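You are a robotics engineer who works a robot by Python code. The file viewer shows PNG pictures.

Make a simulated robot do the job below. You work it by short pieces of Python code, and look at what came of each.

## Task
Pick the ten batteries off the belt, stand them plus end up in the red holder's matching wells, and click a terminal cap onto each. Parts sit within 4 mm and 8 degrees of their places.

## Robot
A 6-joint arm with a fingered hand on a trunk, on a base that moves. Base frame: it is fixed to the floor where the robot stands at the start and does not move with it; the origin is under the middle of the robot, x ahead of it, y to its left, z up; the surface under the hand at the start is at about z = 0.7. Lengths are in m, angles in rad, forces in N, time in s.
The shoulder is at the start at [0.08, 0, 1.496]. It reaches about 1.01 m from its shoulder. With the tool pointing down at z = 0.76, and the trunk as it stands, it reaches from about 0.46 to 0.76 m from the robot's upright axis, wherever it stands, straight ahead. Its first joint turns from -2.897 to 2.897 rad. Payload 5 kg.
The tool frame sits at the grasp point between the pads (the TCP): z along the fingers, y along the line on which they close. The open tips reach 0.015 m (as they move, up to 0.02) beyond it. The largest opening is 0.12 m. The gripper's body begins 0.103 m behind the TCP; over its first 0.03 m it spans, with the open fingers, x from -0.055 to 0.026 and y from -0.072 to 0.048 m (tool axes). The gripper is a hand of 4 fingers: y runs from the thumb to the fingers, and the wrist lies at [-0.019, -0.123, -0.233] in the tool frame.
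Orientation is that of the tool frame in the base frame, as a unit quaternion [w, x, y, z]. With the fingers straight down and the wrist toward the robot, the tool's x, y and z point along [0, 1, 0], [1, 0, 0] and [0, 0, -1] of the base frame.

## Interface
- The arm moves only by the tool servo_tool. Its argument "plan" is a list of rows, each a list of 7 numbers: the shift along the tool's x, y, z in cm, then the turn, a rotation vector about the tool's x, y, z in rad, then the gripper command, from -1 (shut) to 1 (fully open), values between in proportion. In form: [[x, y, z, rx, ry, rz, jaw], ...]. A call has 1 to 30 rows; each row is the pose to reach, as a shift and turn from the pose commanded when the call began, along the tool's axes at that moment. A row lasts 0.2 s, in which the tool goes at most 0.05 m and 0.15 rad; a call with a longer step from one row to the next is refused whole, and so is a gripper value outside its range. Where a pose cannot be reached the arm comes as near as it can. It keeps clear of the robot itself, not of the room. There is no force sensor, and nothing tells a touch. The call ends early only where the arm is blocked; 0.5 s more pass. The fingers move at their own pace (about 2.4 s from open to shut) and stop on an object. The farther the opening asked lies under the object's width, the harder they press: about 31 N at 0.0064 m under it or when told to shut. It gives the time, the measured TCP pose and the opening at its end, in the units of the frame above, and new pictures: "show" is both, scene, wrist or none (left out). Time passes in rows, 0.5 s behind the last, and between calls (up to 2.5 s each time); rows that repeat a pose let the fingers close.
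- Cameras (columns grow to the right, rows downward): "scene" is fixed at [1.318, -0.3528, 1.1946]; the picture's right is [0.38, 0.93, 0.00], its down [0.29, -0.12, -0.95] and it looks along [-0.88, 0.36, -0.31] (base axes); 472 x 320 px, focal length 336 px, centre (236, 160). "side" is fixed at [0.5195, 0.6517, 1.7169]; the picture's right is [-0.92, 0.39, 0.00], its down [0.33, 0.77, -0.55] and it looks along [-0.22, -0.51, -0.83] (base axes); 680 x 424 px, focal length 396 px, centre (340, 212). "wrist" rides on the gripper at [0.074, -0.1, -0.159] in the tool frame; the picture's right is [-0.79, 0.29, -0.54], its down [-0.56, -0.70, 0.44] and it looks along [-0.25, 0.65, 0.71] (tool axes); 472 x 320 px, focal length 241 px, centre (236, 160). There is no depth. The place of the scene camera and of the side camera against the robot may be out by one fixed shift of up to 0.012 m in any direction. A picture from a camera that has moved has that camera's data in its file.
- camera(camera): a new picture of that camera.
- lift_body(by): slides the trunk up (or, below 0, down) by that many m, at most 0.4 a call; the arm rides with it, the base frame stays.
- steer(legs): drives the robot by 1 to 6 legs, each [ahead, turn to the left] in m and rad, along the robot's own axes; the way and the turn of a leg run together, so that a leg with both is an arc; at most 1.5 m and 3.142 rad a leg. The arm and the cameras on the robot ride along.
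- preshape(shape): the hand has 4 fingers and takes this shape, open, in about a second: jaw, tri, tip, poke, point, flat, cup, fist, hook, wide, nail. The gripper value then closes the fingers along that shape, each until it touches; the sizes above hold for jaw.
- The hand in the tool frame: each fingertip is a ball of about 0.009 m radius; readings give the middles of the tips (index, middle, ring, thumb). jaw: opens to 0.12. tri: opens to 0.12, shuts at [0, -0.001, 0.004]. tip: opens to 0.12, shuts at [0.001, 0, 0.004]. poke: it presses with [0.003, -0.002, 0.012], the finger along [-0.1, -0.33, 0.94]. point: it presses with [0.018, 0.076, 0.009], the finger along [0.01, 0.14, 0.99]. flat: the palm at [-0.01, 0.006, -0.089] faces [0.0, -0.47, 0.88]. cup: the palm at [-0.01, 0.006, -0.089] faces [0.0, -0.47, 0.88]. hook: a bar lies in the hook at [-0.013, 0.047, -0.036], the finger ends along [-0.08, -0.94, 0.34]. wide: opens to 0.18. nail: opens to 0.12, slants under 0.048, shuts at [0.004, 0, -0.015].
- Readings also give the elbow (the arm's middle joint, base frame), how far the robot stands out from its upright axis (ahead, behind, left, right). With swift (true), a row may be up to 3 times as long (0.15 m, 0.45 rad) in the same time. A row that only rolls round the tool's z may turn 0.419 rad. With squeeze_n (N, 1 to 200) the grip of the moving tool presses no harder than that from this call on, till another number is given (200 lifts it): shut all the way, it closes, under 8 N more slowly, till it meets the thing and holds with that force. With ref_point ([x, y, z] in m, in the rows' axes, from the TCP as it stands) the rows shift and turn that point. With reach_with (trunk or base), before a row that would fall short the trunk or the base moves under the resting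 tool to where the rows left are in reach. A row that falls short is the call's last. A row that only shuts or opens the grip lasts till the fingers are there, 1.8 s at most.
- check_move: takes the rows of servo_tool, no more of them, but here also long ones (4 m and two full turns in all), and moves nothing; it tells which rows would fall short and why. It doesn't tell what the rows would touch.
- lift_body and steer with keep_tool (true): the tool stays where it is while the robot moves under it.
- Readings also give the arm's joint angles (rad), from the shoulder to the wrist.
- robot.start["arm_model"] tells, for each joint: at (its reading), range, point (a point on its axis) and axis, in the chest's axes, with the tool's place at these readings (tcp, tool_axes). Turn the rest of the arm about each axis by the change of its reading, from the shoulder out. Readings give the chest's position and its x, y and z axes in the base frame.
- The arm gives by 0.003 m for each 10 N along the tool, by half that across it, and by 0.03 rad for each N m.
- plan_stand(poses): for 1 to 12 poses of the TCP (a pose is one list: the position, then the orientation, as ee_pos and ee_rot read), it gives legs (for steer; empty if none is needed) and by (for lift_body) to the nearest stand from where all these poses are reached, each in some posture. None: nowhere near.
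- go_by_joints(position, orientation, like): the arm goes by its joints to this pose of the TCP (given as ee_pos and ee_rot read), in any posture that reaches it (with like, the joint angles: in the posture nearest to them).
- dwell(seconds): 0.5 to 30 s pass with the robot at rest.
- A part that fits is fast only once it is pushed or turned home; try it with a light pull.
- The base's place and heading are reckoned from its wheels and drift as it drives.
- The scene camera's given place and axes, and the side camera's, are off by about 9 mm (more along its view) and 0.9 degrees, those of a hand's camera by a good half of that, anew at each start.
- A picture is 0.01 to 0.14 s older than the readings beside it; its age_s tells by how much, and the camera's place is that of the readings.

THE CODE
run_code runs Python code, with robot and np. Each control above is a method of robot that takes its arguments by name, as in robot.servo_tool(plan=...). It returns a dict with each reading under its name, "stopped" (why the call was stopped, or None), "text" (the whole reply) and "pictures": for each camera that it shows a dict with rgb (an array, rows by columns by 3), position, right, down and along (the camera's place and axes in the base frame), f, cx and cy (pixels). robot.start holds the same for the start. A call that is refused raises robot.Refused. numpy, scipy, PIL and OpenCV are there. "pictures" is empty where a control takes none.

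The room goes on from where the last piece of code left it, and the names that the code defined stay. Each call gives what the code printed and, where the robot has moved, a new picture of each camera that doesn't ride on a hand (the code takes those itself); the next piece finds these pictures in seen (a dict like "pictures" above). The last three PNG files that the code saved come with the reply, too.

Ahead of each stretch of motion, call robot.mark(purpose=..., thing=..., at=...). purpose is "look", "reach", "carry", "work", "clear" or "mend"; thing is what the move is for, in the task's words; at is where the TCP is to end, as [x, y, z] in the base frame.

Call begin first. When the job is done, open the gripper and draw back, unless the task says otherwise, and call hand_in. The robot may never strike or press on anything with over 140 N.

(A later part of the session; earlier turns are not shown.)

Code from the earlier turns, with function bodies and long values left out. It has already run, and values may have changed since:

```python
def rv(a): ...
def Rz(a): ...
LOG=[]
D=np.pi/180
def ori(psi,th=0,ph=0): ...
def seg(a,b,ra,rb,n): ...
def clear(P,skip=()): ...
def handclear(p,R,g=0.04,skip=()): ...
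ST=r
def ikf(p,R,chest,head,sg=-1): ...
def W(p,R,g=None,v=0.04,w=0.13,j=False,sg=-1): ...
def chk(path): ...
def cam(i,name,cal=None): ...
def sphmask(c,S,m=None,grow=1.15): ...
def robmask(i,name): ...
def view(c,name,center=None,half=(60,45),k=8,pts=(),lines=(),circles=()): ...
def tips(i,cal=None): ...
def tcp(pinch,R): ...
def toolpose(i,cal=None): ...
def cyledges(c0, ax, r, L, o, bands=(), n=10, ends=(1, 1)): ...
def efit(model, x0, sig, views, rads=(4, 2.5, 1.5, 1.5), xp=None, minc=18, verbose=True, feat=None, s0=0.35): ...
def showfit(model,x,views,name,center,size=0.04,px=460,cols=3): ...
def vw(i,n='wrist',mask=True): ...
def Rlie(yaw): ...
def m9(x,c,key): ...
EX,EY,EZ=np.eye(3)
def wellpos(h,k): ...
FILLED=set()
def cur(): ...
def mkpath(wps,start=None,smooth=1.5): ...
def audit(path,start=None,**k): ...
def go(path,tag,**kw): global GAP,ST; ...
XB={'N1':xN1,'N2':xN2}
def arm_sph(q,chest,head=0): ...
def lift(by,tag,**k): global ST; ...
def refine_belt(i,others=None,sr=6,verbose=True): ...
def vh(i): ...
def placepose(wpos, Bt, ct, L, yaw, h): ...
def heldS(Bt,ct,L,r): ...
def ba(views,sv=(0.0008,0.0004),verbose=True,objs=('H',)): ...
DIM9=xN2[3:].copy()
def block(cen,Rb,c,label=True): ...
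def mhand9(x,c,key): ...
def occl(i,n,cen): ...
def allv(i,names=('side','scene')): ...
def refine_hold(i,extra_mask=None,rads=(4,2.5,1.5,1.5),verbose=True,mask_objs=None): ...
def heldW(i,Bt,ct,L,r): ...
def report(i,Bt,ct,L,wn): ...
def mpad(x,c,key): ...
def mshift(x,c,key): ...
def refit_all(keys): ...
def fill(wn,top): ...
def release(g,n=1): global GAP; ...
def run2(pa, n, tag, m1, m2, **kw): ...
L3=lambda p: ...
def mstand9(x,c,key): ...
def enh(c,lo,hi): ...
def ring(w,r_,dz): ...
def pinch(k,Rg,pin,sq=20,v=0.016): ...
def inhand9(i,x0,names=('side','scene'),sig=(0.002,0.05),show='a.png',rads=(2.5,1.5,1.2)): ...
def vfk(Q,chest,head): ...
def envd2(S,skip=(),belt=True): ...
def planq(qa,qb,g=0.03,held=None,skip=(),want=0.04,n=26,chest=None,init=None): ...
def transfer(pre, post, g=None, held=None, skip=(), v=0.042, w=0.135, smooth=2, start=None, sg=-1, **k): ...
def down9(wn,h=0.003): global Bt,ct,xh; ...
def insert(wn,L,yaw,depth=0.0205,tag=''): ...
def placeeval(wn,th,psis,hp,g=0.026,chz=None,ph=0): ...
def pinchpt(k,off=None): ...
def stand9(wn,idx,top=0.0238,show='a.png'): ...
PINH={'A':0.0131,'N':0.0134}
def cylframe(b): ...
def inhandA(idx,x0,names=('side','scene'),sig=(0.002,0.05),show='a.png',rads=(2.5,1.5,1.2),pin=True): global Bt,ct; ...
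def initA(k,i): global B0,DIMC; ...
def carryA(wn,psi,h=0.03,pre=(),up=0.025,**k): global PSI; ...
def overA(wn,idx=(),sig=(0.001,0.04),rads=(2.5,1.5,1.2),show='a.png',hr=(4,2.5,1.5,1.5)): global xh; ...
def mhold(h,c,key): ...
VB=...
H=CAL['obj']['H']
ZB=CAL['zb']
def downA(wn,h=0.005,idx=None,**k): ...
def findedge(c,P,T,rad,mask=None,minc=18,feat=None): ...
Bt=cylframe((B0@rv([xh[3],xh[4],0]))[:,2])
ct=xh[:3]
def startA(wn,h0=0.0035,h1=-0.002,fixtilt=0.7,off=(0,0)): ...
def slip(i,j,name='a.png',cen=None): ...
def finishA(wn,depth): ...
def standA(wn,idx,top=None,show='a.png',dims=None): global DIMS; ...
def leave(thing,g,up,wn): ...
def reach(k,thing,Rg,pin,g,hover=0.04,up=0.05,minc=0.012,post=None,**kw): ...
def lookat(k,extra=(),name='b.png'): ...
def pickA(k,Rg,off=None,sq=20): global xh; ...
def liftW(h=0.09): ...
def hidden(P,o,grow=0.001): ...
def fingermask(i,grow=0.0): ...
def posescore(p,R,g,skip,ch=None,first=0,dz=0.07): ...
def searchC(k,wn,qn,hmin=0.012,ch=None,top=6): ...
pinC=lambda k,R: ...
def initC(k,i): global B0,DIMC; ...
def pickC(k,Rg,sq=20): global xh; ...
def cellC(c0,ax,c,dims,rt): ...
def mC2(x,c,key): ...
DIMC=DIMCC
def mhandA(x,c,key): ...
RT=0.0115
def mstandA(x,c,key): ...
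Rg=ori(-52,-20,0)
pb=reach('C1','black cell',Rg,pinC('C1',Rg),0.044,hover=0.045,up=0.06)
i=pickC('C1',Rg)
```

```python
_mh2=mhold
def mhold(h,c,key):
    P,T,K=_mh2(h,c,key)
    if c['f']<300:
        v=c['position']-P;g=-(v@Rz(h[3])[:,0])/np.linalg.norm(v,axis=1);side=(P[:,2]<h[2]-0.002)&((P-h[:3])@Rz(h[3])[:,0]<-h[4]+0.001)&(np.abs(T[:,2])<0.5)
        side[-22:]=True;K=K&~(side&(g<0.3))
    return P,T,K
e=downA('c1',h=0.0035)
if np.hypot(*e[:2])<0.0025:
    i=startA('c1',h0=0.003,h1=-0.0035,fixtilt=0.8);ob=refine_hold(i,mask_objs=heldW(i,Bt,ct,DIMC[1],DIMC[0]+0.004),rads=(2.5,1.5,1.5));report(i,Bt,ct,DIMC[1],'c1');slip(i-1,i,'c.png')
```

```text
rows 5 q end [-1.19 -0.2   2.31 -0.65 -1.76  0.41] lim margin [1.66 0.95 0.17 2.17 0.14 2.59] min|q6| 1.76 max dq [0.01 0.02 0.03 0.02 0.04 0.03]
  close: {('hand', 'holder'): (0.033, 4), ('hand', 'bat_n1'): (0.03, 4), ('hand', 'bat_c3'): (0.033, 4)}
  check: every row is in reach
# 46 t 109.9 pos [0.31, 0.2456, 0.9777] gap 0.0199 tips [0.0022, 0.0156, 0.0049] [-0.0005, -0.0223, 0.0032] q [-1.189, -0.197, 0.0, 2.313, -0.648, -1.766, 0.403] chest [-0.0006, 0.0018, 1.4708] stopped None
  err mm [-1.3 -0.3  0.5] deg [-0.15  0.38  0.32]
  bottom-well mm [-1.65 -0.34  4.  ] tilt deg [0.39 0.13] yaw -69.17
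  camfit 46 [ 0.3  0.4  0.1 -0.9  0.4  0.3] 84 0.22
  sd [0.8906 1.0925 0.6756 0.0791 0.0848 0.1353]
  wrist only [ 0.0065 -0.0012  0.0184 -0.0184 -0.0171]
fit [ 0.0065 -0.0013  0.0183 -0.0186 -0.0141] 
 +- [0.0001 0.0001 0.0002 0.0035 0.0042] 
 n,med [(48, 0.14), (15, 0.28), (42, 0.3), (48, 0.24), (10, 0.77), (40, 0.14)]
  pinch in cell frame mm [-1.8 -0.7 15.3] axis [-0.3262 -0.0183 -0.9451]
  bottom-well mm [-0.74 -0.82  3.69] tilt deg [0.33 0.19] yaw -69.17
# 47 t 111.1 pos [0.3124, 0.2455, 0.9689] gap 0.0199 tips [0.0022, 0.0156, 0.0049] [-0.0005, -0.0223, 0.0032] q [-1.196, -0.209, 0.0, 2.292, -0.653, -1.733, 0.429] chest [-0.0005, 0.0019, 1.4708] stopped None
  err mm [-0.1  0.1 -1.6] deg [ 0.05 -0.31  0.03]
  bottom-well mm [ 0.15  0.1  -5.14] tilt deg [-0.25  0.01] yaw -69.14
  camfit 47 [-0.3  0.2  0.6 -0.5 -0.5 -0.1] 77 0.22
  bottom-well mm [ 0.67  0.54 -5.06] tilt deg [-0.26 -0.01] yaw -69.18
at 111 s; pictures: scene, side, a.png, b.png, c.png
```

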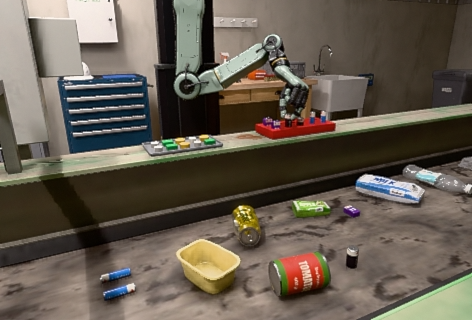

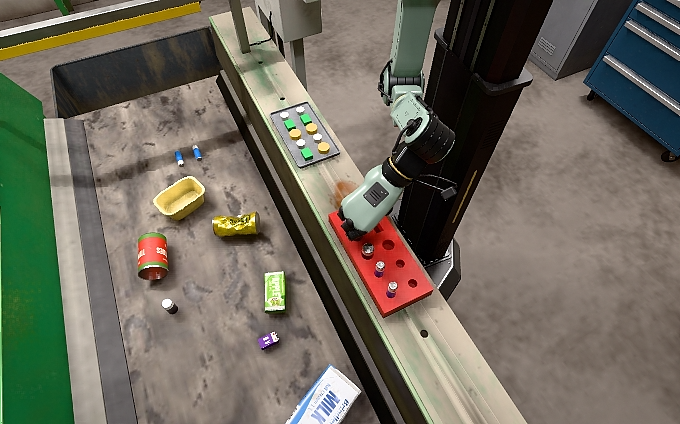

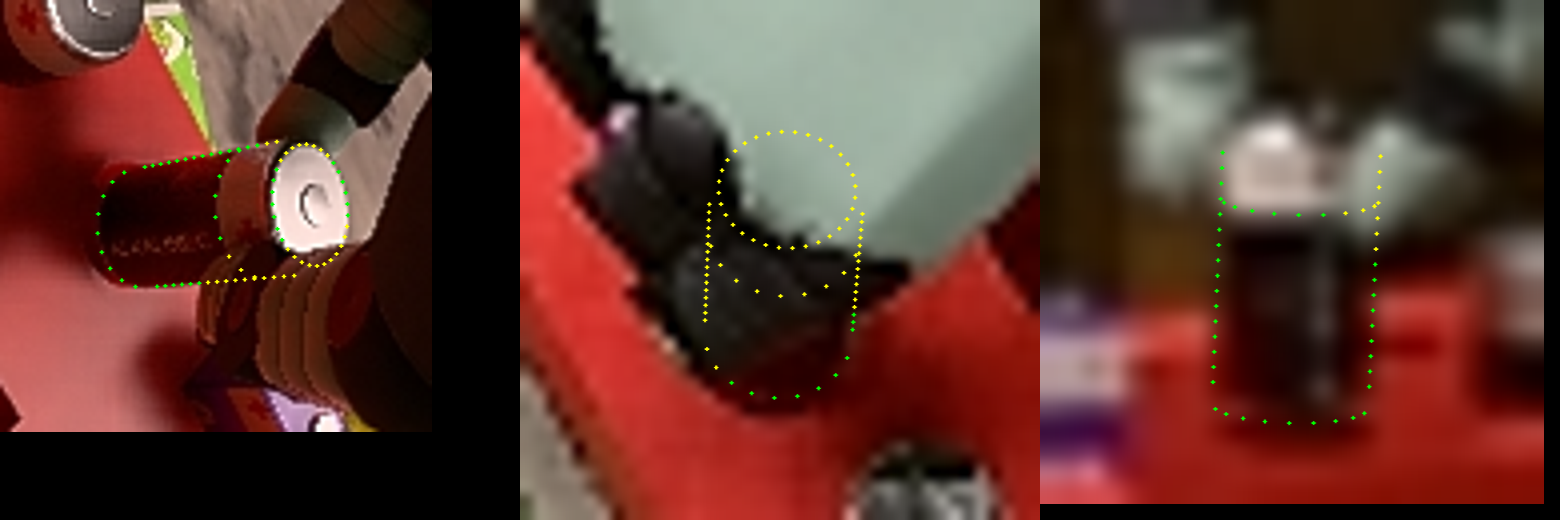

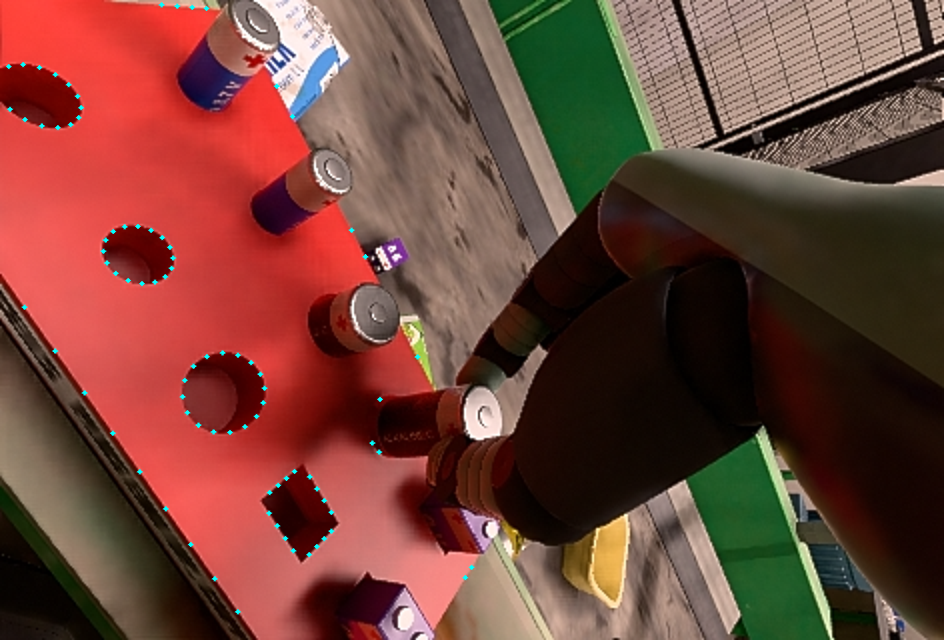

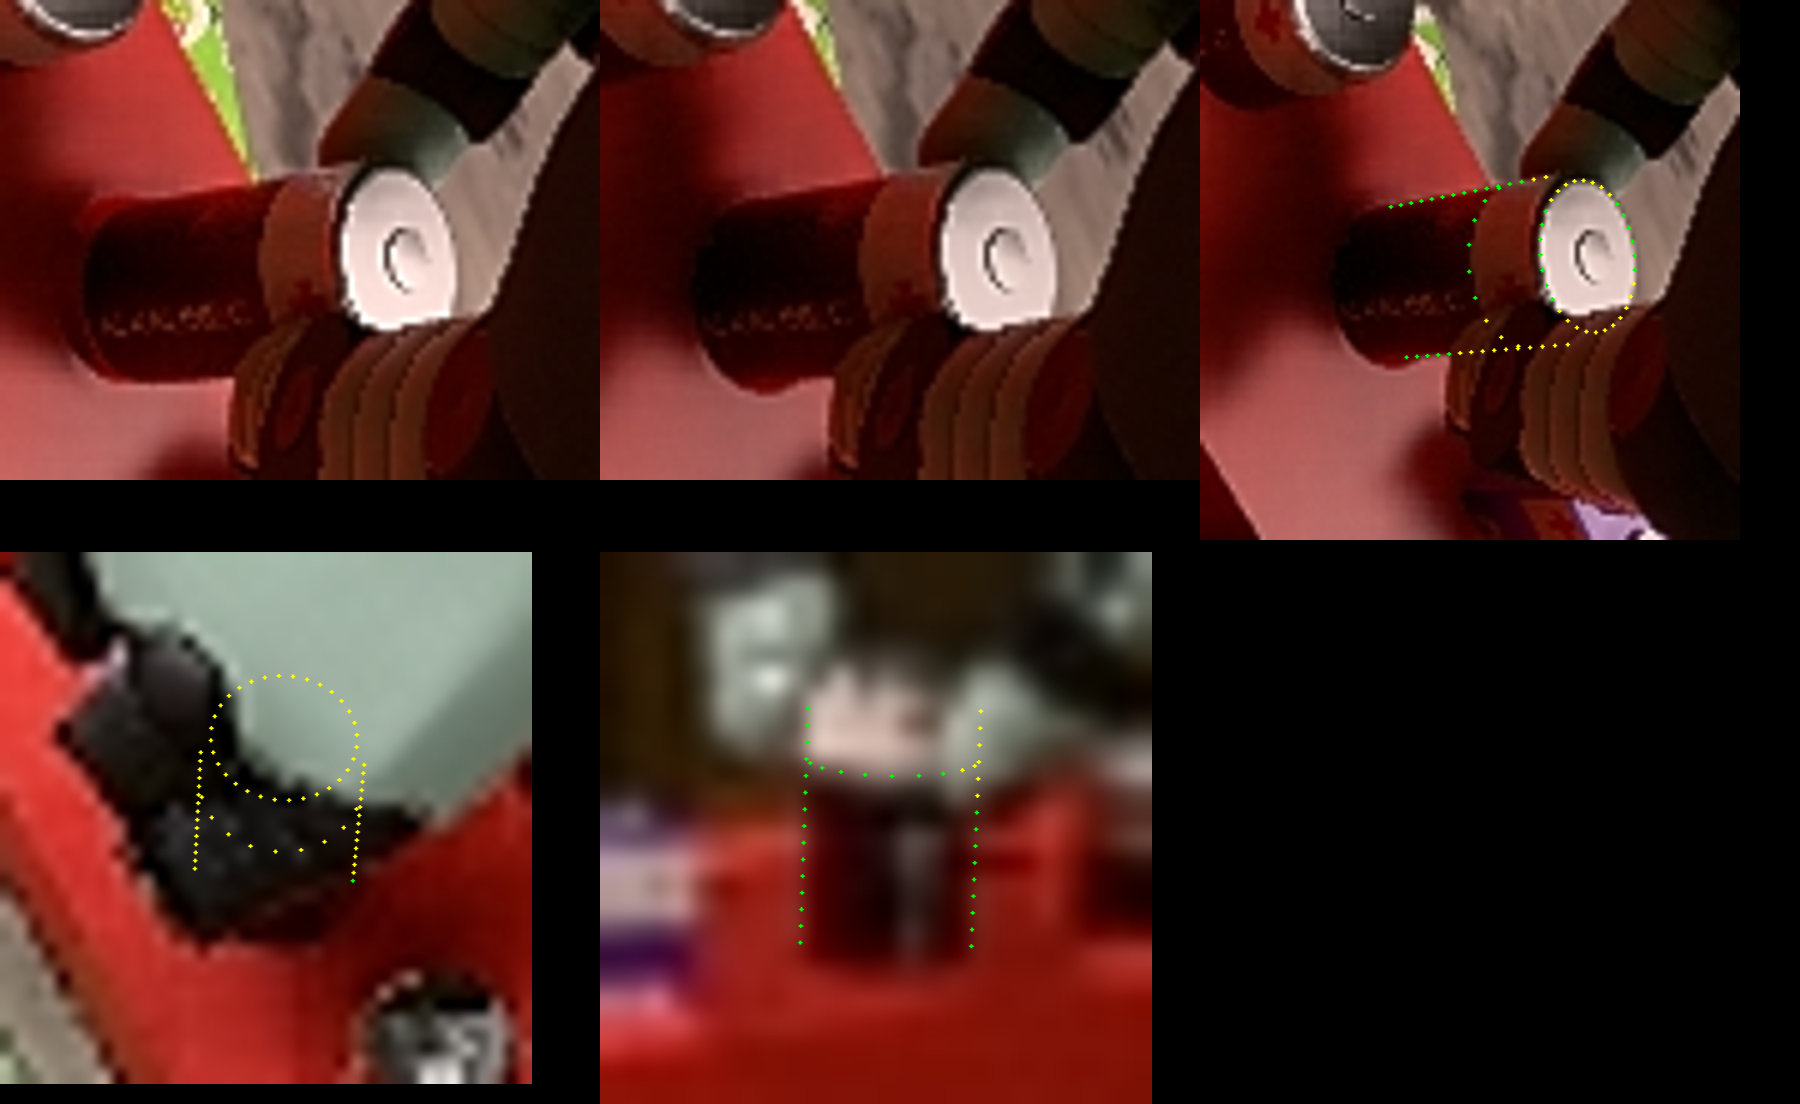

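```python
i=finishA('c1',0.0208);fill('c1',0.029)
i=leave('black cell',0.036,0.045,'c1');standA('c1',[i])
def chz(z): c=cur()[2].copy();c[2]=z;return c
for z in(1.35,1.36,1.37,1.38,1.39,1.40,1.41,1.42,1.44):
    out=[]
    for k,opts in(('N3',[(-85,5),(-85,10),(-85,14)]),('A1',[(3,-20),(3,-30),(3,-40)]),('A2',[(2,0),(2,5),(2,10)]),('C3',[(15,0)])):
        for psi,th in opts:
            R=ori(psi,th,-1.5);e=posescore(tcp(pinchpt(k),R),R,0.036,(k,),chz(z))
            if e and e['q'][2]>0.33 and e['arm']>0.012: out.append(f"{k}{th}:a{e['arm']*1000:.0f},e{e['q'][2]:.2f},w{-e['q'][4]:.2f}")
    print(z,' '.join(out))
for z in(1.375,1.41):
  for wn,ths,hp in(('n3',(-80,),0.0135),('a1',(50,60,70,-85),0.021),('a3',(50,60,70,-85),0.021),('c2',(-15,0,15),0.017)):
    for th in ths:
        o=[]
        for psi in ((93.5,) if wn=='n3' else range(-86,135,10)):
            R=ori(psi,th);e=posescore(tcp(wellpos(H,wn)+[0,0,hp],R),R,0.028 if wn[0]=='a' else 0.034,(),chz(z),dz=0.075)
            if e and (e['ok'] and e['hand']>0.003 or wn=='n3'): o.append(f"{psi}:{e['hand']*1000:.0f}{e['at'][-2:]},l{e['lim']:.2f}")
        print(z,wn,th,' '.join(o))
```

```text
# 48 t 112.2 pos [0.311, 0.2477, 0.9525] gap 0.0198 tips [0.0022, 0.0156, 0.0049] [-0.0005, -0.0223, 0.0032] q [-1.192, -0.223, 0.0, 2.258, -0.641, -1.698, 0.459] chest [-0.0004, 0.0019, 1.4708] stopped None
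  err mm [-0.4  1.8  0.1] deg [ 0.17  0.26 -0.06]
  bottom-well mm [ -0.49   1.94 -20.74] tilt deg [ 0.17 -0.19] yaw -69.24
rows 4 q end [-1.19 -0.17  2.36 -0.66 -1.82  0.36] lim margin [1.67 0.93 0.21 2.21 0.19 2.54] min|q6| 1.69 max dq [0.   0.03 0.05 0.01 0.06 0.05]
  close: {('hand', 'holder'): (0.009, 0), ('hand', 'bat_n1'): (0.025, 0), ('hand', 'bat_n2'): (0.028, 0), ('hand', 'bat_c3'): (0.024, 0)}
  check: every row is in reach
# 49 t 114.3 pos [0.3077, 0.2468, 0.9989] gap 0.0369 tips [0.0002, 0.0267, 0.0049] [-0.0001, -0.0288, 0.0028] q [-1.197, -0.175, 0.0, 2.36, -0.66, -1.819, 0.372] chest [-0.0004, 0.0018, 1.4708] stopped None
  err mm [-2.8 -0.7  0.5] deg [ 0.15 -0.09  0.02]
  camfit 49 [ 0.6  0.5 -0.1 -1.2  0.4  0.4] 90 0.17
c1 top-well mm [-1.9  0.3 27.4] tilt [ 0.2 -1.6]
1.35 N35:a13,e0.51,w1.68 A25:a19,e0.77,w1.05 A210:a25,e0.59,w1.06 C30:a42,e0.90,w0.83
1.36 N35:a33,e0.39,w1.62 A20:a14,e0.84,w1.00 A25:a24,e0.71,w1.02 A210:a29,e0.51,w1.01 C30:a52,e0.86,w0.80
1.37 N310:a15,e0.49,w1.60 A20:a23,e0.79,w0.96 A25:a29,e0.64,w0.98 A210:a35,e0.37,w0.95 C30:a62,e0.81,w0.76
1.38 N310:a34,e0.35,w1.53 A1-20:a16,e0.86,w0.65 A20:a29,e0.73,w0.93 A25:a33,e0.56,w0.94 C30:a73,e0.75,w0.72
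1.39 N314:a28,e0.37,w1.49 A1-20:a24,e0.80,w0.61 A20:a32,e0.67,w0.89 A25:a37,e0.46,w0.89 C30:a85,e0.69,w0.67
1.4 A1-20:a32,e0.74,w0.57 A1-30:a16,e0.81,w0.46 A20:a36,e0.59,w0.85 C30:a98,e0.63,w0.62
1.41 A1-20:a41,e0.67,w0.52 A1-30:a25,e0.75,w0.42 A20:a40,e0.49,w0.80 C30:a114,e0.54,w0.57
1.42 A1-20:a51,e0.59,w0.47 A1-30:a34,e0.68,w0.37 A1-40:a21,e0.66,w0.27 C30:a134,e0.42,w0.49
1.44 A1-30:a54,e0.47,w0.24 A1-40:a44,e0.44,w0.16
1.375 n3 -80 93.5:3n2,l0.07
1.375 a1 50 -36:10er,l0.09
1.375 a1 60 -36:4er,l0.17 -26:4er,l0.09
1.375 a1 70 
1.375 a1 -85 44:9er,l0.09 54:9er,l0.21 64:10er,l0.34 74:10er,l0.43 84:11er,l0.33 94:11er,l0.25 104:11er,l0.18 114:11er,l0.13
1.375 a3 50 -36:10er,l0.10 -26:10er,l0.16 -16:8a2,l0.09
1.375 a3 60 -46:4er,l0.08 -36:4er,l0.23 -26:4er,l0.20 -16:4er,l0.12
1.375 a3 70 
1.375 a3 -85 44:12er,l0.10 54:12er,l0.23 64:12er,l0.36 74:12er,l0.50 84:12er,l0.44 94:11er,l0.34 104:11er,l0.26 114:11er,l0.20
1.375 c2 -15 
1.375 c2 0 
1.375 c2 15 
1.41 n3 -80 93.5:3n2,l0.17
1.41 a1 50 -36:10er,l0.14 -26:10er,l0.12
1.41 a1 60 -46:4er,l0.09 -36:4er,l0.25 -26:4er,l0.17 -16:4er,l0.11
1.41 a1 70 
1.41 a1 -85 44:9er,l0.09 54:9er,l0.21 64:10er,l0.34 74:10er,l0.48 84:11er,l0.42 94:11er,l0.34 104:11er,l0.27 114:11er,l0.23
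1.41 a3 50 -36:10er,l0.15 -26:10er,l0.23 -16:8a2,l0.16
1.41 a3 60 -46:4er,l0.11 -36:4er,l0.27 -26:4er,l0.27 -16:4er,l0.20
1.41 a3 70 
1.41 a3 -85 44:12er,l0.10 54:12er,l0.23 64:12er,l0.37 74:12er,l0.52 84:12er,l0.53 94:11er,l0.43 104:11er,l0.35 114:11er,l0.30
1.41 c2 -15 
1.41 c2 0 
1.41 c2 15
at 114 s; pictures: scene, side, a.png
```

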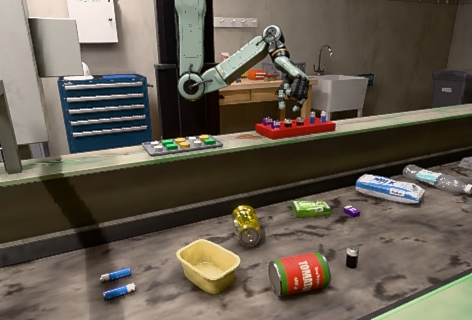

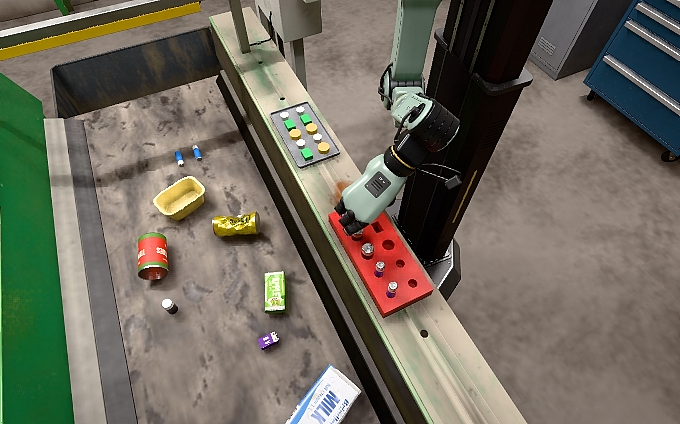

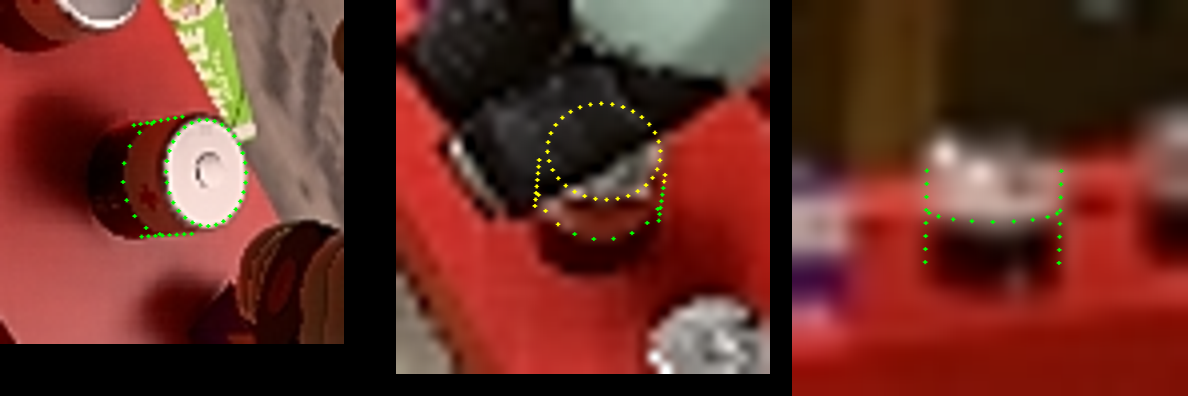

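```python
def holdcheck(i):
    keep=set(FILLED);out=[]
    for k in(0,i):
        c=cam(k,'side');mk=robmask(i,'side');S=np.concatenate([seg(wellpos(H,w),wellpos(H,w)+[0,0,0.04],0.014,0.014,3) for w in FILLED]);mk=sphmask(c,S,mk,1.0)
        x=efit(lambda x,c,key:mhold(np.r_[x[:2],H[2],x[2],H[4:]],c,key),H[[0,1,3]],[0.003,0.003,0.02],[(c,mk,k)],rads=(2,1.5,1.5),verbose=False);out.append(x)
    print('holder shift mm, mrad',((out[1]-out[0])*1000).round(2))
holdcheck(43)
vs=[vw(13),vw(15),vw(0,'side')];XB['N3']=efit(m9,XB['N3'],[0.002,0.002,0.05]+[1e-6]*3,vs,rads=(2,1.5,1.5))
Rg=ori(XB['N3'][2]/D-270+0.5,10,-1.5);pg=tcp(pinchpt('N3'),Rg);print(pg,XB['N3'][2]/D,handclear(pg,Rg,0.04,('N3',)))
pb=transfer([],[W(pg+[0,0,0.135],Rg)],g=0.04,skip=('N3',));Q,wst=audit(pb,skip=('N3',));chk(pb)
for dz in(0.04,0.02,0): e=posescore(pg+[0,0,dz],Rg,0.04,('N3',),chz(1.376));print(dz,e)
# the carry at the low trunk
c2=chz(1.376);qa=ikf(pg,Rg,c2,0);Rp=ori(93.5,-80);pp=tcp(wellpos(H,'n3')+[0,0,0.065],Rp)
pc_=transfer([W(pg+[0,0,0.02],Rg,v=0.018),W(pg+[0,0,0.06],Rg)],[W(pp+[0,0,0.02],Rp),W(pp,Rp,v=0.02)],start=(pg,Rg,c2,qa),skip=('N3',));Q,_=audit(pc_,start=(pg,Rg,c2,qa),skip=('N3',));print(np.c_[Q[1:].round(2),np.array([a[0] for a in pc_]).round(3)][::2])
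```

```text
holder shift mm, mrad [ 0.01 -0.02  0.08]
fit [0.579  0.3234 3.1991 0.0253 0.017  0.0444] 
 +- [0.     0.0001 0.0035 0.     0.     0.    ] 
 n,med [(72, 0.21), (67, 0.18), (72, 0.23)]
[0.5651 0.3222 0.7176] 183.29469193328333 ('apple', np.float64(0.01), np.float64(0.705))
rows 17 q end [-0.82  0.67  0.72 -0.59 -1.75  2.38] lim margin [1.67 0.99 0.2  2.   0.1  0.62] min|q6| 1.75 max dq [0.03 0.07 0.14 0.05 0.04 0.16]
  close: {('hand', 'bat_c1'): (0.032, 0)}
  check: every row is in reach
0.04 {'q': array([-0.8172,  0.67  ,  0.7159, -0.5922, -1.7476,  2.3809]), 'hand': np.float64(0.025670054281437142), 'at': 'apple', 'lim': np.float64(0.05615470887022456), 'trunk': np.float64(0.8913801834556606), 'arm': np.float64(0.014345413427861713), 'ok': np.False_}
0.02 {'q': array([-0.8172,  0.709 ,  0.5796, -0.5848, -1.6667,  2.4354]), 'hand': np.float64(0.01905811822898988), 'at': 'apple', 'lim': np.float64(0.10735119054963427), 'trunk': np.float64(0.8971025186741992), 'arm': np.float64(0.020694694184859072), 'ok': np.True_}
0 {'q': array([-0.8172,  0.8005,  0.33  , -0.5822, -1.5346,  2.5225]), 'hand': np.float64(0.009783157903008505), 'at': 'apple', 'lim': np.float64(0.16304332139908784), 'trunk': np.float64(0.9082884635592244), 'arm': np.float64(0.03649954895278282), 'ok': np.False_}
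rows 29 q end [-1.99 -0.69  2.43 -1.38 -1.3  -0.11] lim margin [0.88 0.47 0.1  1.36 0.1  0.51] min|q6| 1.3 max dq [0.06 0.1  0.18 0.08 0.11 0.15]
  close: {('hand', 'apple'): (0.014, 0), ('hand', 'bat_n2'): (0.032, 28), ('arm', 'bat_a2'): (0.033, 8), ('arm', 'bat_c3'): (0.02, 1), ('arm', 'bat_c1'): (0.016, 2)}
[[-0.82   0.77   0.42  -0.58  -1.58   2.49   0.565  0.322  0.722]
 [-0.82   0.67   0.76  -0.6   -1.78   2.33   0.565  0.327  0.771]
 [-0.87   0.69   0.89  -0.68  -1.89   2.05   0.566  0.359  0.833]
 [-0.94   0.69   0.98  -0.81  -1.91   1.77   0.559  0.387  0.879]
 [-1.02   0.65   1.1   -0.97  -1.89   1.52   0.545  0.405  0.914]
 [-1.1    0.58   1.24  -1.13  -1.85   1.28   0.521  0.416  0.944]
 [-1.2    0.48   1.4   -1.28  -1.79   1.05   0.487  0.417  0.971]
 [-1.3    0.36   1.59  -1.41  -1.73   0.8    0.444  0.407  0.997]
 [-1.41   0.21   1.8   -1.49  -1.66   0.55   0.396  0.384  1.018]
 [-1.53   0.05   2.01  -1.51  -1.61   0.3    0.351  0.351  1.031]
 [-1.64  -0.12   2.19  -1.47  -1.55   0.09   0.315  0.317  1.036]
 [-1.75  -0.3    2.34  -1.41  -1.5   -0.07   0.288  0.287  1.033]
 [-1.87  -0.48   2.44  -1.36  -1.42  -0.16   0.267  0.262  1.026]
 [-1.97  -0.66   2.47  -1.36  -1.33  -0.16   0.254  0.245  1.013]
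 [-1.99  -0.69   2.43  -1.38  -1.3   -0.11   0.252  0.242  0.997]]
at 114 s; pictures: scene, side
```

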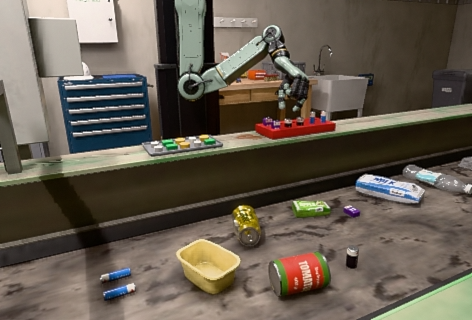

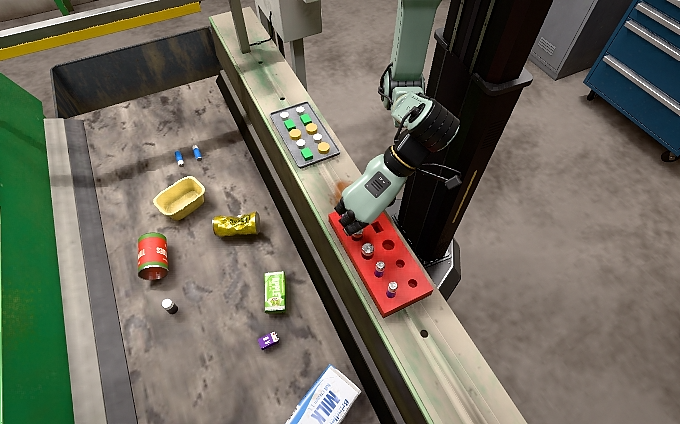

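```python
PINH['N']=0.0131
Rg=ori(XB['N3'][2]/D-270+0.5,10,0);pg=tcp(pinchpt('N3'),Rg)
for dz in(0.03,0): e=posescore(pg+[0,0,dz],Rg,0.04,('N3',),chz(1.376));print(dz,e)
pb=reach('N3','9 V battery',Rg,pinchpt('N3'),0.04,post=[W(pg+[0,0,0.125],Rg)])
if pb is None:
    lookat('N3',name='a.png');p,R,ch,q=cur();S=arm_sph(q,ch-[0,0,0.095]);print({k:round(v,3) for k,v in clear(S).items() if v<0.04})
```

```text
0.03 {'q': array([-0.81  ,  0.661 ,  0.711 , -0.5733, -1.7153,  2.3894]), 'hand': np.float64(0.021543088033322985), 'at': 'apple', 'lim': np.float64(0.08297712160981652), 'trunk': np.float64(0.8789444555717688), 'arm': np.float64(0.01071045805205919), 'ok': np.False_}
0 {'q': array([-0.81  ,  0.7365,  0.4708, -0.5666, -1.5765,  2.4785]), 'hand': np.float64(0.008061361465163012), 'at': 'apple', 'lim': np.float64(0.1634216675164466), 'trunk': np.float64(0.8906873552767322), 'arm': np.float64(0.023053180976832843), 'ok': np.True_}
rows 17 q end [-0.81  0.66  0.71 -0.57 -1.72  2.39] lim margin [1.67 0.99 0.2  2.01 0.1  0.61] min|q6| 1.72 max dq [0.03 0.07 0.14 0.05 0.05 0.15]
  close: {('hand', 'bat_c1'): (0.032, 0)}
  check: every row is in reach
# 50 t 118.1 pos [0.567, 0.3228, 0.8405] gap 0.0389 tips [-0.0002, 0.0284, 0.0049] [0.0001, -0.0298, 0.0027] q [-0.812, 0.674, 0.0, 0.684, -0.572, -1.709, 2.398] chest [-0.0005, 0.0021, 1.4708] stopped None
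  err mm [ 1.5  0.5 -1.3] deg [-0.14  0.03 -0.11]
  belt refine 50 869 [-0.45 -0.05 -0.54 -0.49 -0.44  0.52]
fit [0.5788 0.3237 3.1991 0.0253 0.017  0.0444] 
 +- [0.0001 0.0001 0.006  0.     0.     0.    ] 
 n,med [(62, 0.23), (72, 0.18), (72, 0.19)]
[0.579  0.3234 3.1991 0.0253 0.017  0.0444]
{'bat_n1': np.float64(0.037), 'bat_a2': np.float64(0.034), 'bat_c3': np.float64(0.017), 'bat_c1': np.float64(0.014)}
at 118 s; pictures: scene, side, a.png
```

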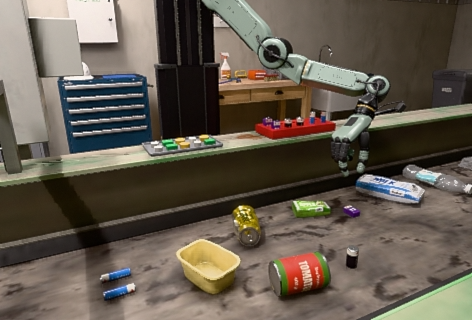

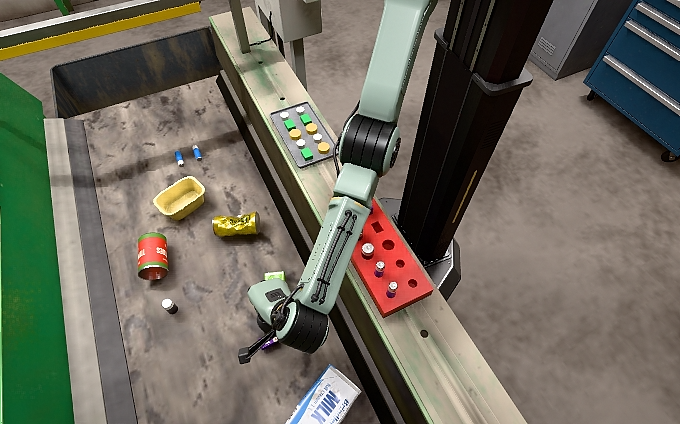

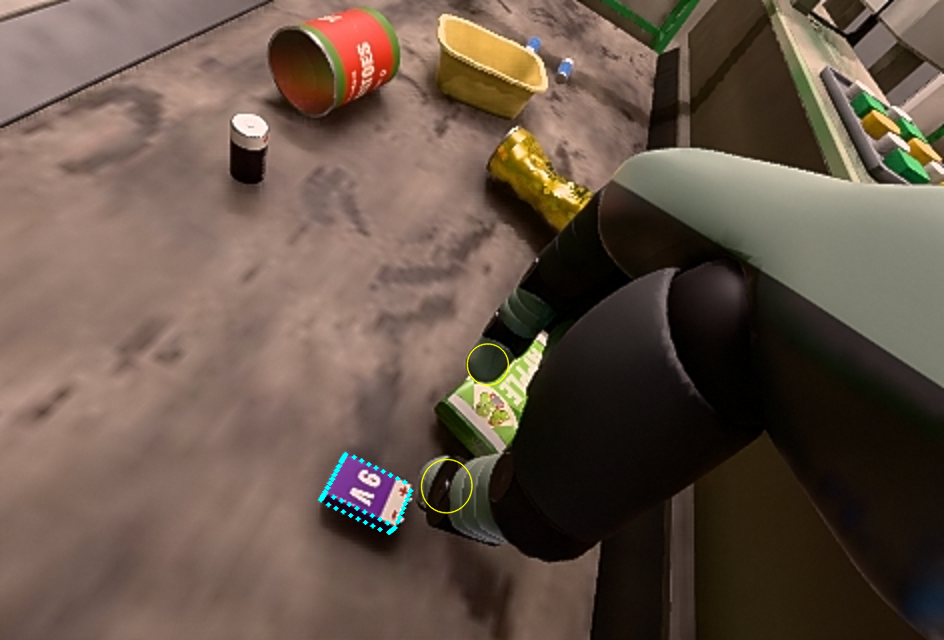

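```python
d=lift(-0.095,'N3b');refine_belt(len(LOG)-1,VB)
x=XB['N3'];Rg=ori(x[2]/D-270+0.5,10,0)
i=pinch('N3',Rg,pinchpt('N3'));refine_belt(i,VB);print('tips z',[round((t[2]-ZB)*1000,1) for t in tips(i)])
p,R=toolpose(i);B0=R.T@Rlie(x[2]);c0=R.T@(np.r_[x[:2],ZB+DIM9[1]/2]-p);f=np.array(ST['fingertips']);c0[1]=(f[0,1]+f[3,1])/2;print(c0)
def mhand9(x,c,key):
    p,R=toolpose(key);P,T,K=block(p+R@x[:3],R@rv(x[3:6])@B0,c);return P,T,K&~hidden(P,c['position'])
xh=inhand9(i,np.r_[c0,0,0,0],names=(),sig=(0.0015,0.04),rads=(3,2,1.5,1.2));Bt=rv(xh[3:6])@B0;ct=xh[:3]
```

```text
# 51 t 119.8 pos [0.5671, 0.3209, 0.7474] gap 0.0389 tips [-0.0002, 0.0284, 0.0049] [0.0001, -0.0298, 0.0027] q [-0.812, 0.675, 0.0, 0.682, -0.572, -1.707, 2.396] chest [0.0008, 0.0009, 1.3755] stopped None
  belt refine 51 693 [ 0.21 -0.01 -0.58 -0.78  0.79 -0.09]
rows 4 q end [-0.81  0.73  0.48 -0.57 -1.58  2.48] lim margin [2.05 1.43 0.44 2.29 0.32 0.52] min|q6| 1.58 max dq [0.   0.02 0.08 0.   0.05 0.03]
  close: {('hand', 'apple'): (0.008, 3), ('arm', 'bat_a2'): (0.034, 1), ('arm', 'bat_c3'): (0.017, 0), ('arm', 'bat_c1'): (0.013, 0)}
  check: every row is in reach
# 52 t 122.5 pos [0.5657, 0.3223, 0.7164] gap 0.0218 tips [0.0019, 0.0168, 0.0039] [0.0002, -0.0231, 0.0034] q [-0.813, 0.745, 0.0, 0.45, -0.565, -1.571, 2.485] chest [0.001, 0.001, 1.3755] stopped None
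  err mm [ 0.4 -0.4 -0.3] deg [-0.13  0.11  0.02]
  belt refine 52 565 [-0.48 -0.23 -0.56 -0.95 -0.28  0.34]
tips z [np.float64(13.5), np.float64(13.6)]
[ 0.0129 -0.0032  0.0108]
fit [ 0.0121 -0.0022  0.011  -0.0097 -0.0293 -0.0377] 
 +- [0.0001 0.0003 0.0004 0.0088 0.0069 0.005 ] 
 n,med [(139, 0.24)]
at 122 s; pictures: scene, side, a.png
```

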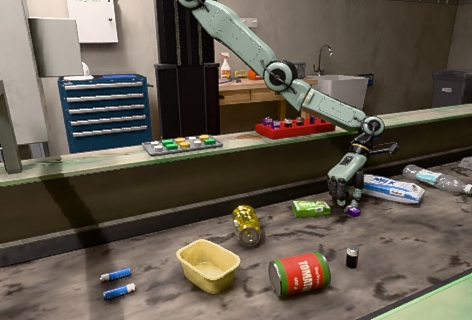

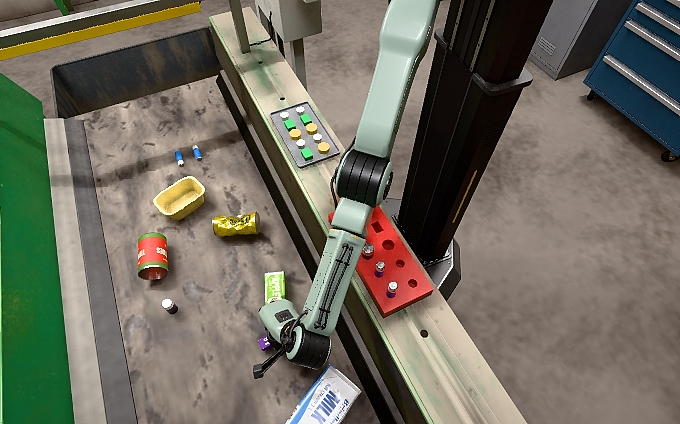

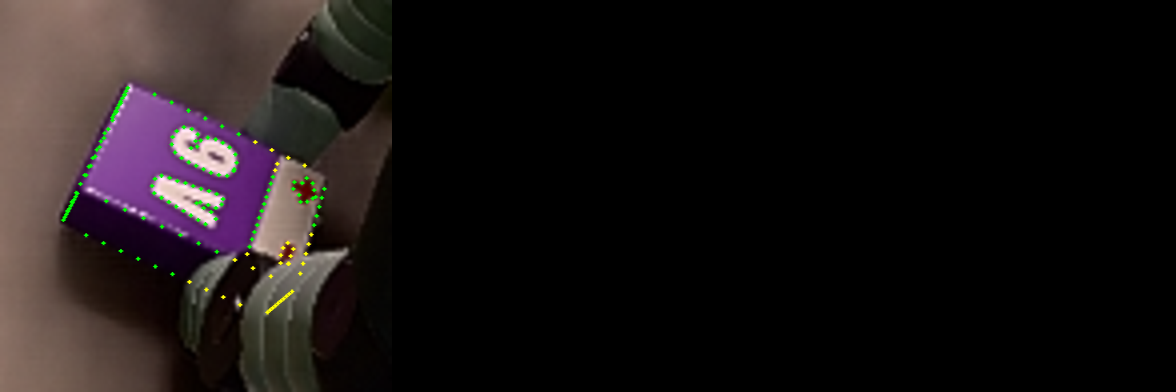

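```python
hd_=heldS(Bt,ct,DIM9[2],0.013);pp,Rp=placepose(wellpos(H,'n3'),Bt,ct,DIM9[2],H[3]+np.pi/2,0.035);p,R=cur()[:2]
pa=transfer([W(p+[0,0,0.025],R,v=0.018)],[W(pp+[0,0,0.012],Rp),W(pp,Rp,v=0.02)],held=hd_,w=0.14);Q,wst=audit(pa,held=hd_);ok=chk(pa);print(np.c_[Q[1:].round(2),np.array([a[0] for a in pa]).round(3)][::2])
```

```text
rows 28 q end [-2.02 -0.67  2.45 -1.37 -1.35 -0.1 ] lim margin [0.84 0.48 0.11 1.37 0.1  0.54] min|q6| 1.35 max dq [0.07 0.08 0.1  0.07 0.06 0.17]
  close: {('hand', 'holder'): (0.032, 27), ('hand', 'apple'): (0.012, 0), ('hand', 'bat_n2'): (0.03, 27), ('hand', 'bat_c1'): (0.033, 27), ('arm', 'holder'): (0.034, 12), ('arm', 'bat_a2'): (0.033, 1), ('arm', 'bat_c3'): (0.017, 1), ('arm', 'bat_c1'): (0.014, 1)}
  check: every row is in reach
[[-0.81   0.71   0.53  -0.57  -1.61   2.46   0.564  0.322  0.722]
 [-0.82   0.67   0.72  -0.59  -1.73   2.3    0.566  0.33   0.758]
 [-0.85   0.68   0.86  -0.66  -1.83   1.98   0.57   0.353  0.813]
 [-0.9    0.66   1.03  -0.77  -1.89   1.65   0.564  0.371  0.866]
 [-0.97   0.61   1.22  -0.91  -1.91   1.33   0.546  0.38   0.911]
 [-1.05   0.52   1.43  -1.05  -1.89   1.04   0.517  0.38   0.948]
 [-1.15   0.4    1.63  -1.19  -1.84   0.78   0.479  0.369  0.976]
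 [-1.26   0.26   1.82  -1.31  -1.76   0.57   0.438  0.352  0.998]
 [-1.38   0.1    1.99  -1.4   -1.66   0.39   0.396  0.33   1.016]
 [-1.51  -0.07   2.14  -1.47  -1.57   0.25   0.357  0.309  1.031]
 [-1.64  -0.24   2.26  -1.49  -1.48   0.13   0.322  0.29   1.039]
 [-1.78  -0.4    2.36  -1.48  -1.41   0.02   0.29   0.273  1.039]
 [-1.92  -0.56   2.44  -1.43  -1.36  -0.08   0.263  0.256  1.028]
 [-2.02  -0.66   2.46  -1.37  -1.36  -0.11   0.248  0.244  1.006]]
at 122 s; pictures: scene, side
```

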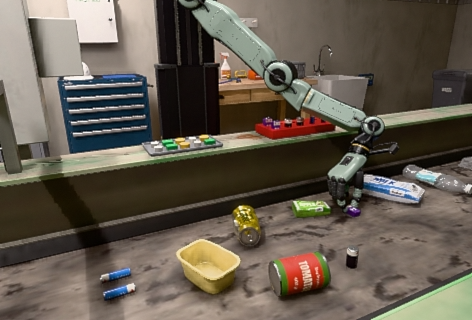

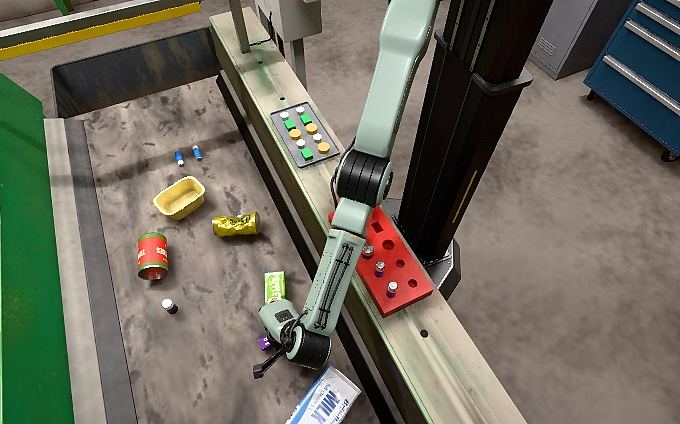

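```python
robot.mark(purpose='carry',thing='9 V battery',at=L3(pp-[0,0,0.055]));go(pa,'N3c');i=len(LOG)-1
ob=refine_hold(i,mask_objs=heldW(i,Bt,ct,DIM9[2],0.017));print(efit.sd)
xh=inhand9(i,xh,sig=(0.001,0.04),rads=(3,2,1.5,1.2));Bt=rv(xh[3:6])@B0;ct=xh[:3];report(i,Bt,ct,DIM9[2],'n3')
c=cam(i,'wrist');view(c,'b.png',None,k=2,pts=mhold(H,c,i)[0][ob[2]])
pe,Re=placepose(wellpos(H,'n3'),Bt,ct,DIM9[2],H[3]+np.pi/2,-0.0205);f=np.array(ST['fingertips']);print([(Rz(H[3]).T@(pe+Re@a-wellpos(H,'n3'))*1000).round(1) for a in(f[0],f[3])])
```

```text
# 53 t 128.5 pos [0.2487, 0.2416, 1.0007] gap 0.0212 tips [0.0029, 0.0167, 0.0054] [0.0007, -0.0222, 0.0032] q [-2.011, -0.674, 0.0, 2.442, -1.375, -1.34, -0.096] chest [0.0009, 0.0011, 1.3755] stopped None
  err mm [ 1.3 -1.9 -0.8] deg [ 0.03 -0.17  0.08]
  camfit 53 [-0.5  0.6 -0.7  0.4 -0.3 -0.6] 178 0.09
[0.0004 0.001  0.0004 0.0001 0.     0.0001]
fit [ 0.0148 -0.0029  0.0098 -0.0017 -0.004  -0.0226] 
 +- [0.0001 0.0001 0.0002 0.0089 0.0053 0.0043] 
 n,med [(141, 0.36), (82, 0.46), (70, 0.42)]
  bottom-well mm [-1.27 -1.97 32.42] tilt deg [ 1.24 -0.82] yaw -0.48
[array([-2.2, 19.4, 14.5]), array([ -4.1, -19.5,  16.5])]
at 128 s; pictures: scene, side, a.png, b.png
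```

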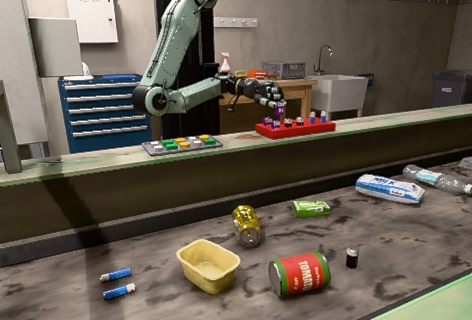

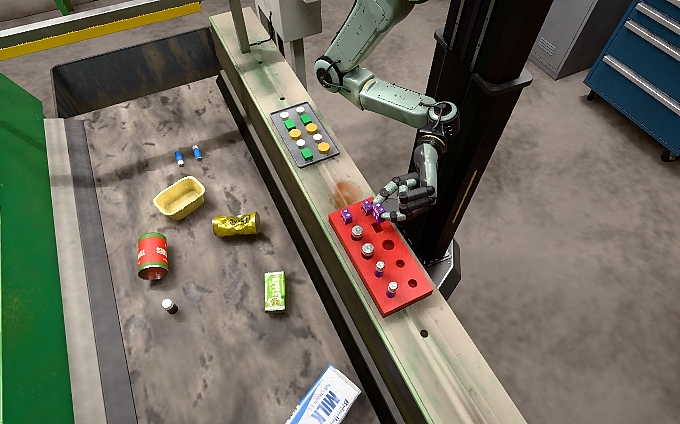

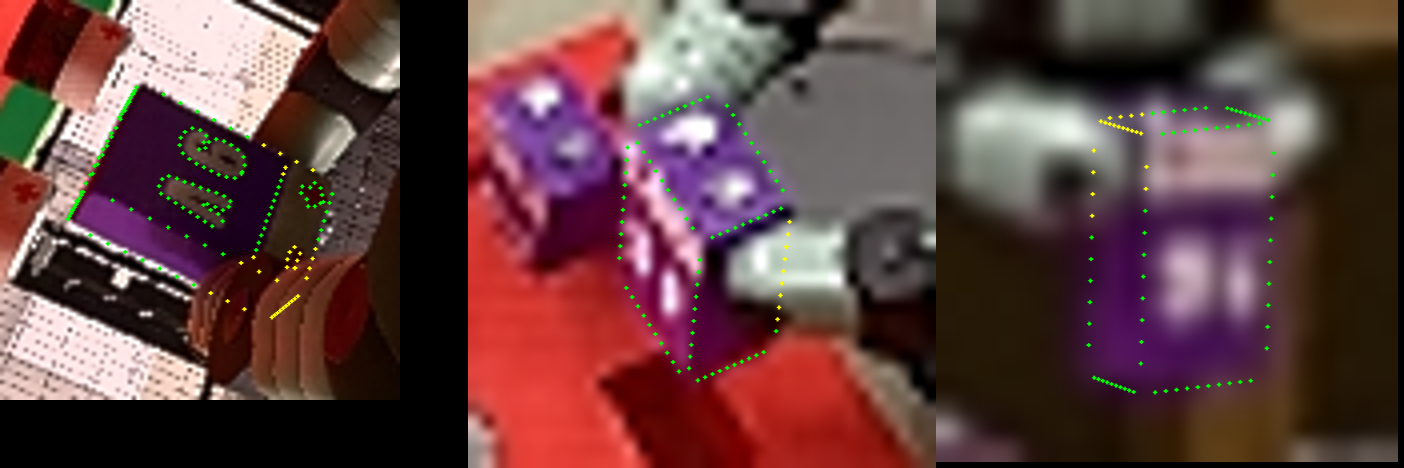

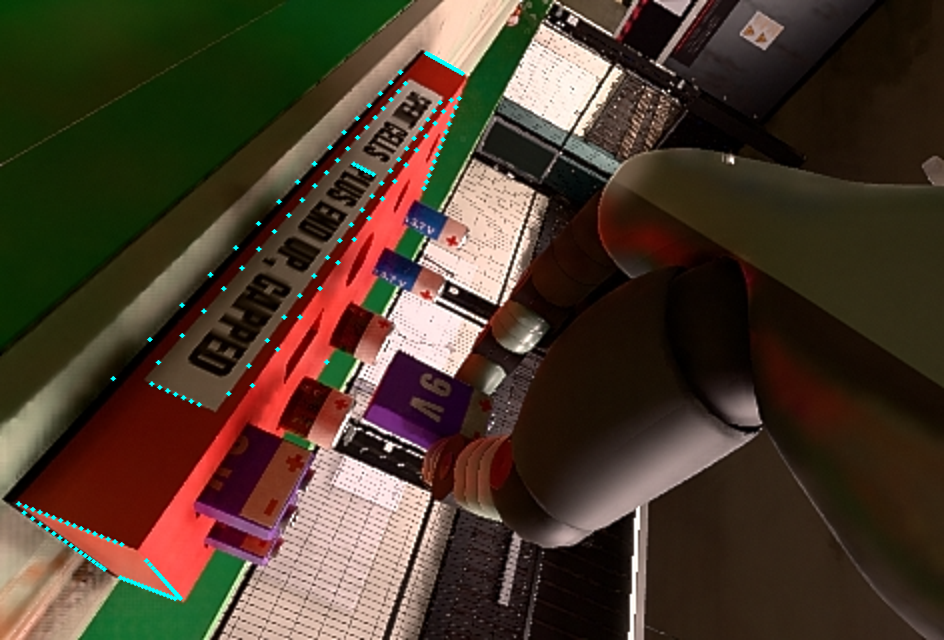

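```python
prev=len(LOG)-1
pp,Rp=placepose(wellpos(H,'n3'),Bt,ct,DIM9[2],H[3]+np.pi/2,0.0035)
pa=mkpath([W(pp+[0,0,0.008],Rp,v=0.015,w=0.06),W(pp,Rp,v=0.008)],smooth=1);audit(pa);assert chk(pa)
go(pa,'n3near');i=len(LOG)-1;report(i,Bt,ct,DIM9[2],'n3');ob=refine_hold(i,mask_objs=heldW(i,Bt,ct,DIM9[2],0.017),rads=(2.5,1.5,1.5));report(i,Bt,ct,DIM9[2],'n3')
for vs in([vh(prev)],[vh(i)],allv(i),allv(prev)+allv(i)):
    x=efit(mhand9,xh,[0.001]*3+[0.03]*3,vs,rads=(1.5,1.2,1.2),minc=8,verbose=False);print(x,end='');report(i,rv(x[3:6])@B0,x[:3],DIM9[2],'n3')
def bright(c,g=0.55): c=dict(c);c['rgb']=np.clip(255*(c['rgb']/255.)**g,0,255).astype(np.uint8);return c
vs=allv(prev)+allv(i);vs=[(bright(c),m,k) for c,m,k in vs];showfit(mhand9,x,vs,'a.png',lambda k:toolpose(k)[0]+toolpose(k)[1]@x[:3],px=560,size=0.033);xj=x
```

```text
rows 4 q end [-2.01 -0.68  2.35 -1.41 -1.32 -0.03] lim margin [0.84 0.48 0.14 1.46 0.67 2.92] min|q6| 1.32 max dq [0.01 0.   0.04 0.01 0.01 0.03]
  close: {('hand', 'holder'): (0.032, 3), ('hand', 'bat_n2'): (0.018, 3)}
  check: every row is in reach
# 54 t 129.7 pos [0.2468, 0.2438, 0.9705] gap 0.0212 tips [0.0029, 0.0167, 0.0054] [0.0007, -0.0222, 0.0032] q [-2.005, -0.67, 0.0, 2.344, -1.405, -1.311, -0.016] chest [0.001, 0.0009, 1.3755] stopped None
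  err mm [-0.5  0.2 -1.4] deg [ 0.33  0.33 -0.11]
  bottom-well mm [-0.7   0.41  2.08] tilt deg [ 0.31 -0.35] yaw -0.11
  camfit 54 [ 0.1  1.3 -0.9 -0.1 -0.5 -0.2] 146 0.13
  bottom-well mm [-0.5   0.88  2.25] tilt deg [ 0.24 -0.34] yaw -0.06
[ 0.0153 -0.0044  0.0076  0.0166 -0.0144 -0.0163]  bottom-well mm [-2.5  -0.53  2.1 ] tilt deg [-0.36 -0.51] yaw -1.16
[ 0.0147 -0.0034  0.0087 -0.0201 -0.0154 -0.0064]  bottom-well mm [-1.35  0.81  2.52] tilt deg [-0.41 -1.44] yaw 0.81
[ 0.014  -0.0015  0.0118 -0.0035 -0.0075 -0.0095]  bottom-well mm [1.68 2.61 2.7 ] tilt deg [ 0.04 -1.1 ] yaw -0.09
[ 0.0145 -0.0023  0.0104 -0.0168  0.003  -0.0264]  bottom-well mm [-0.04  1.42  2.4 ] tilt deg [ 0.64 -0.28] yaw 0.83
at 130 s; pictures: scene, side, a.png
```

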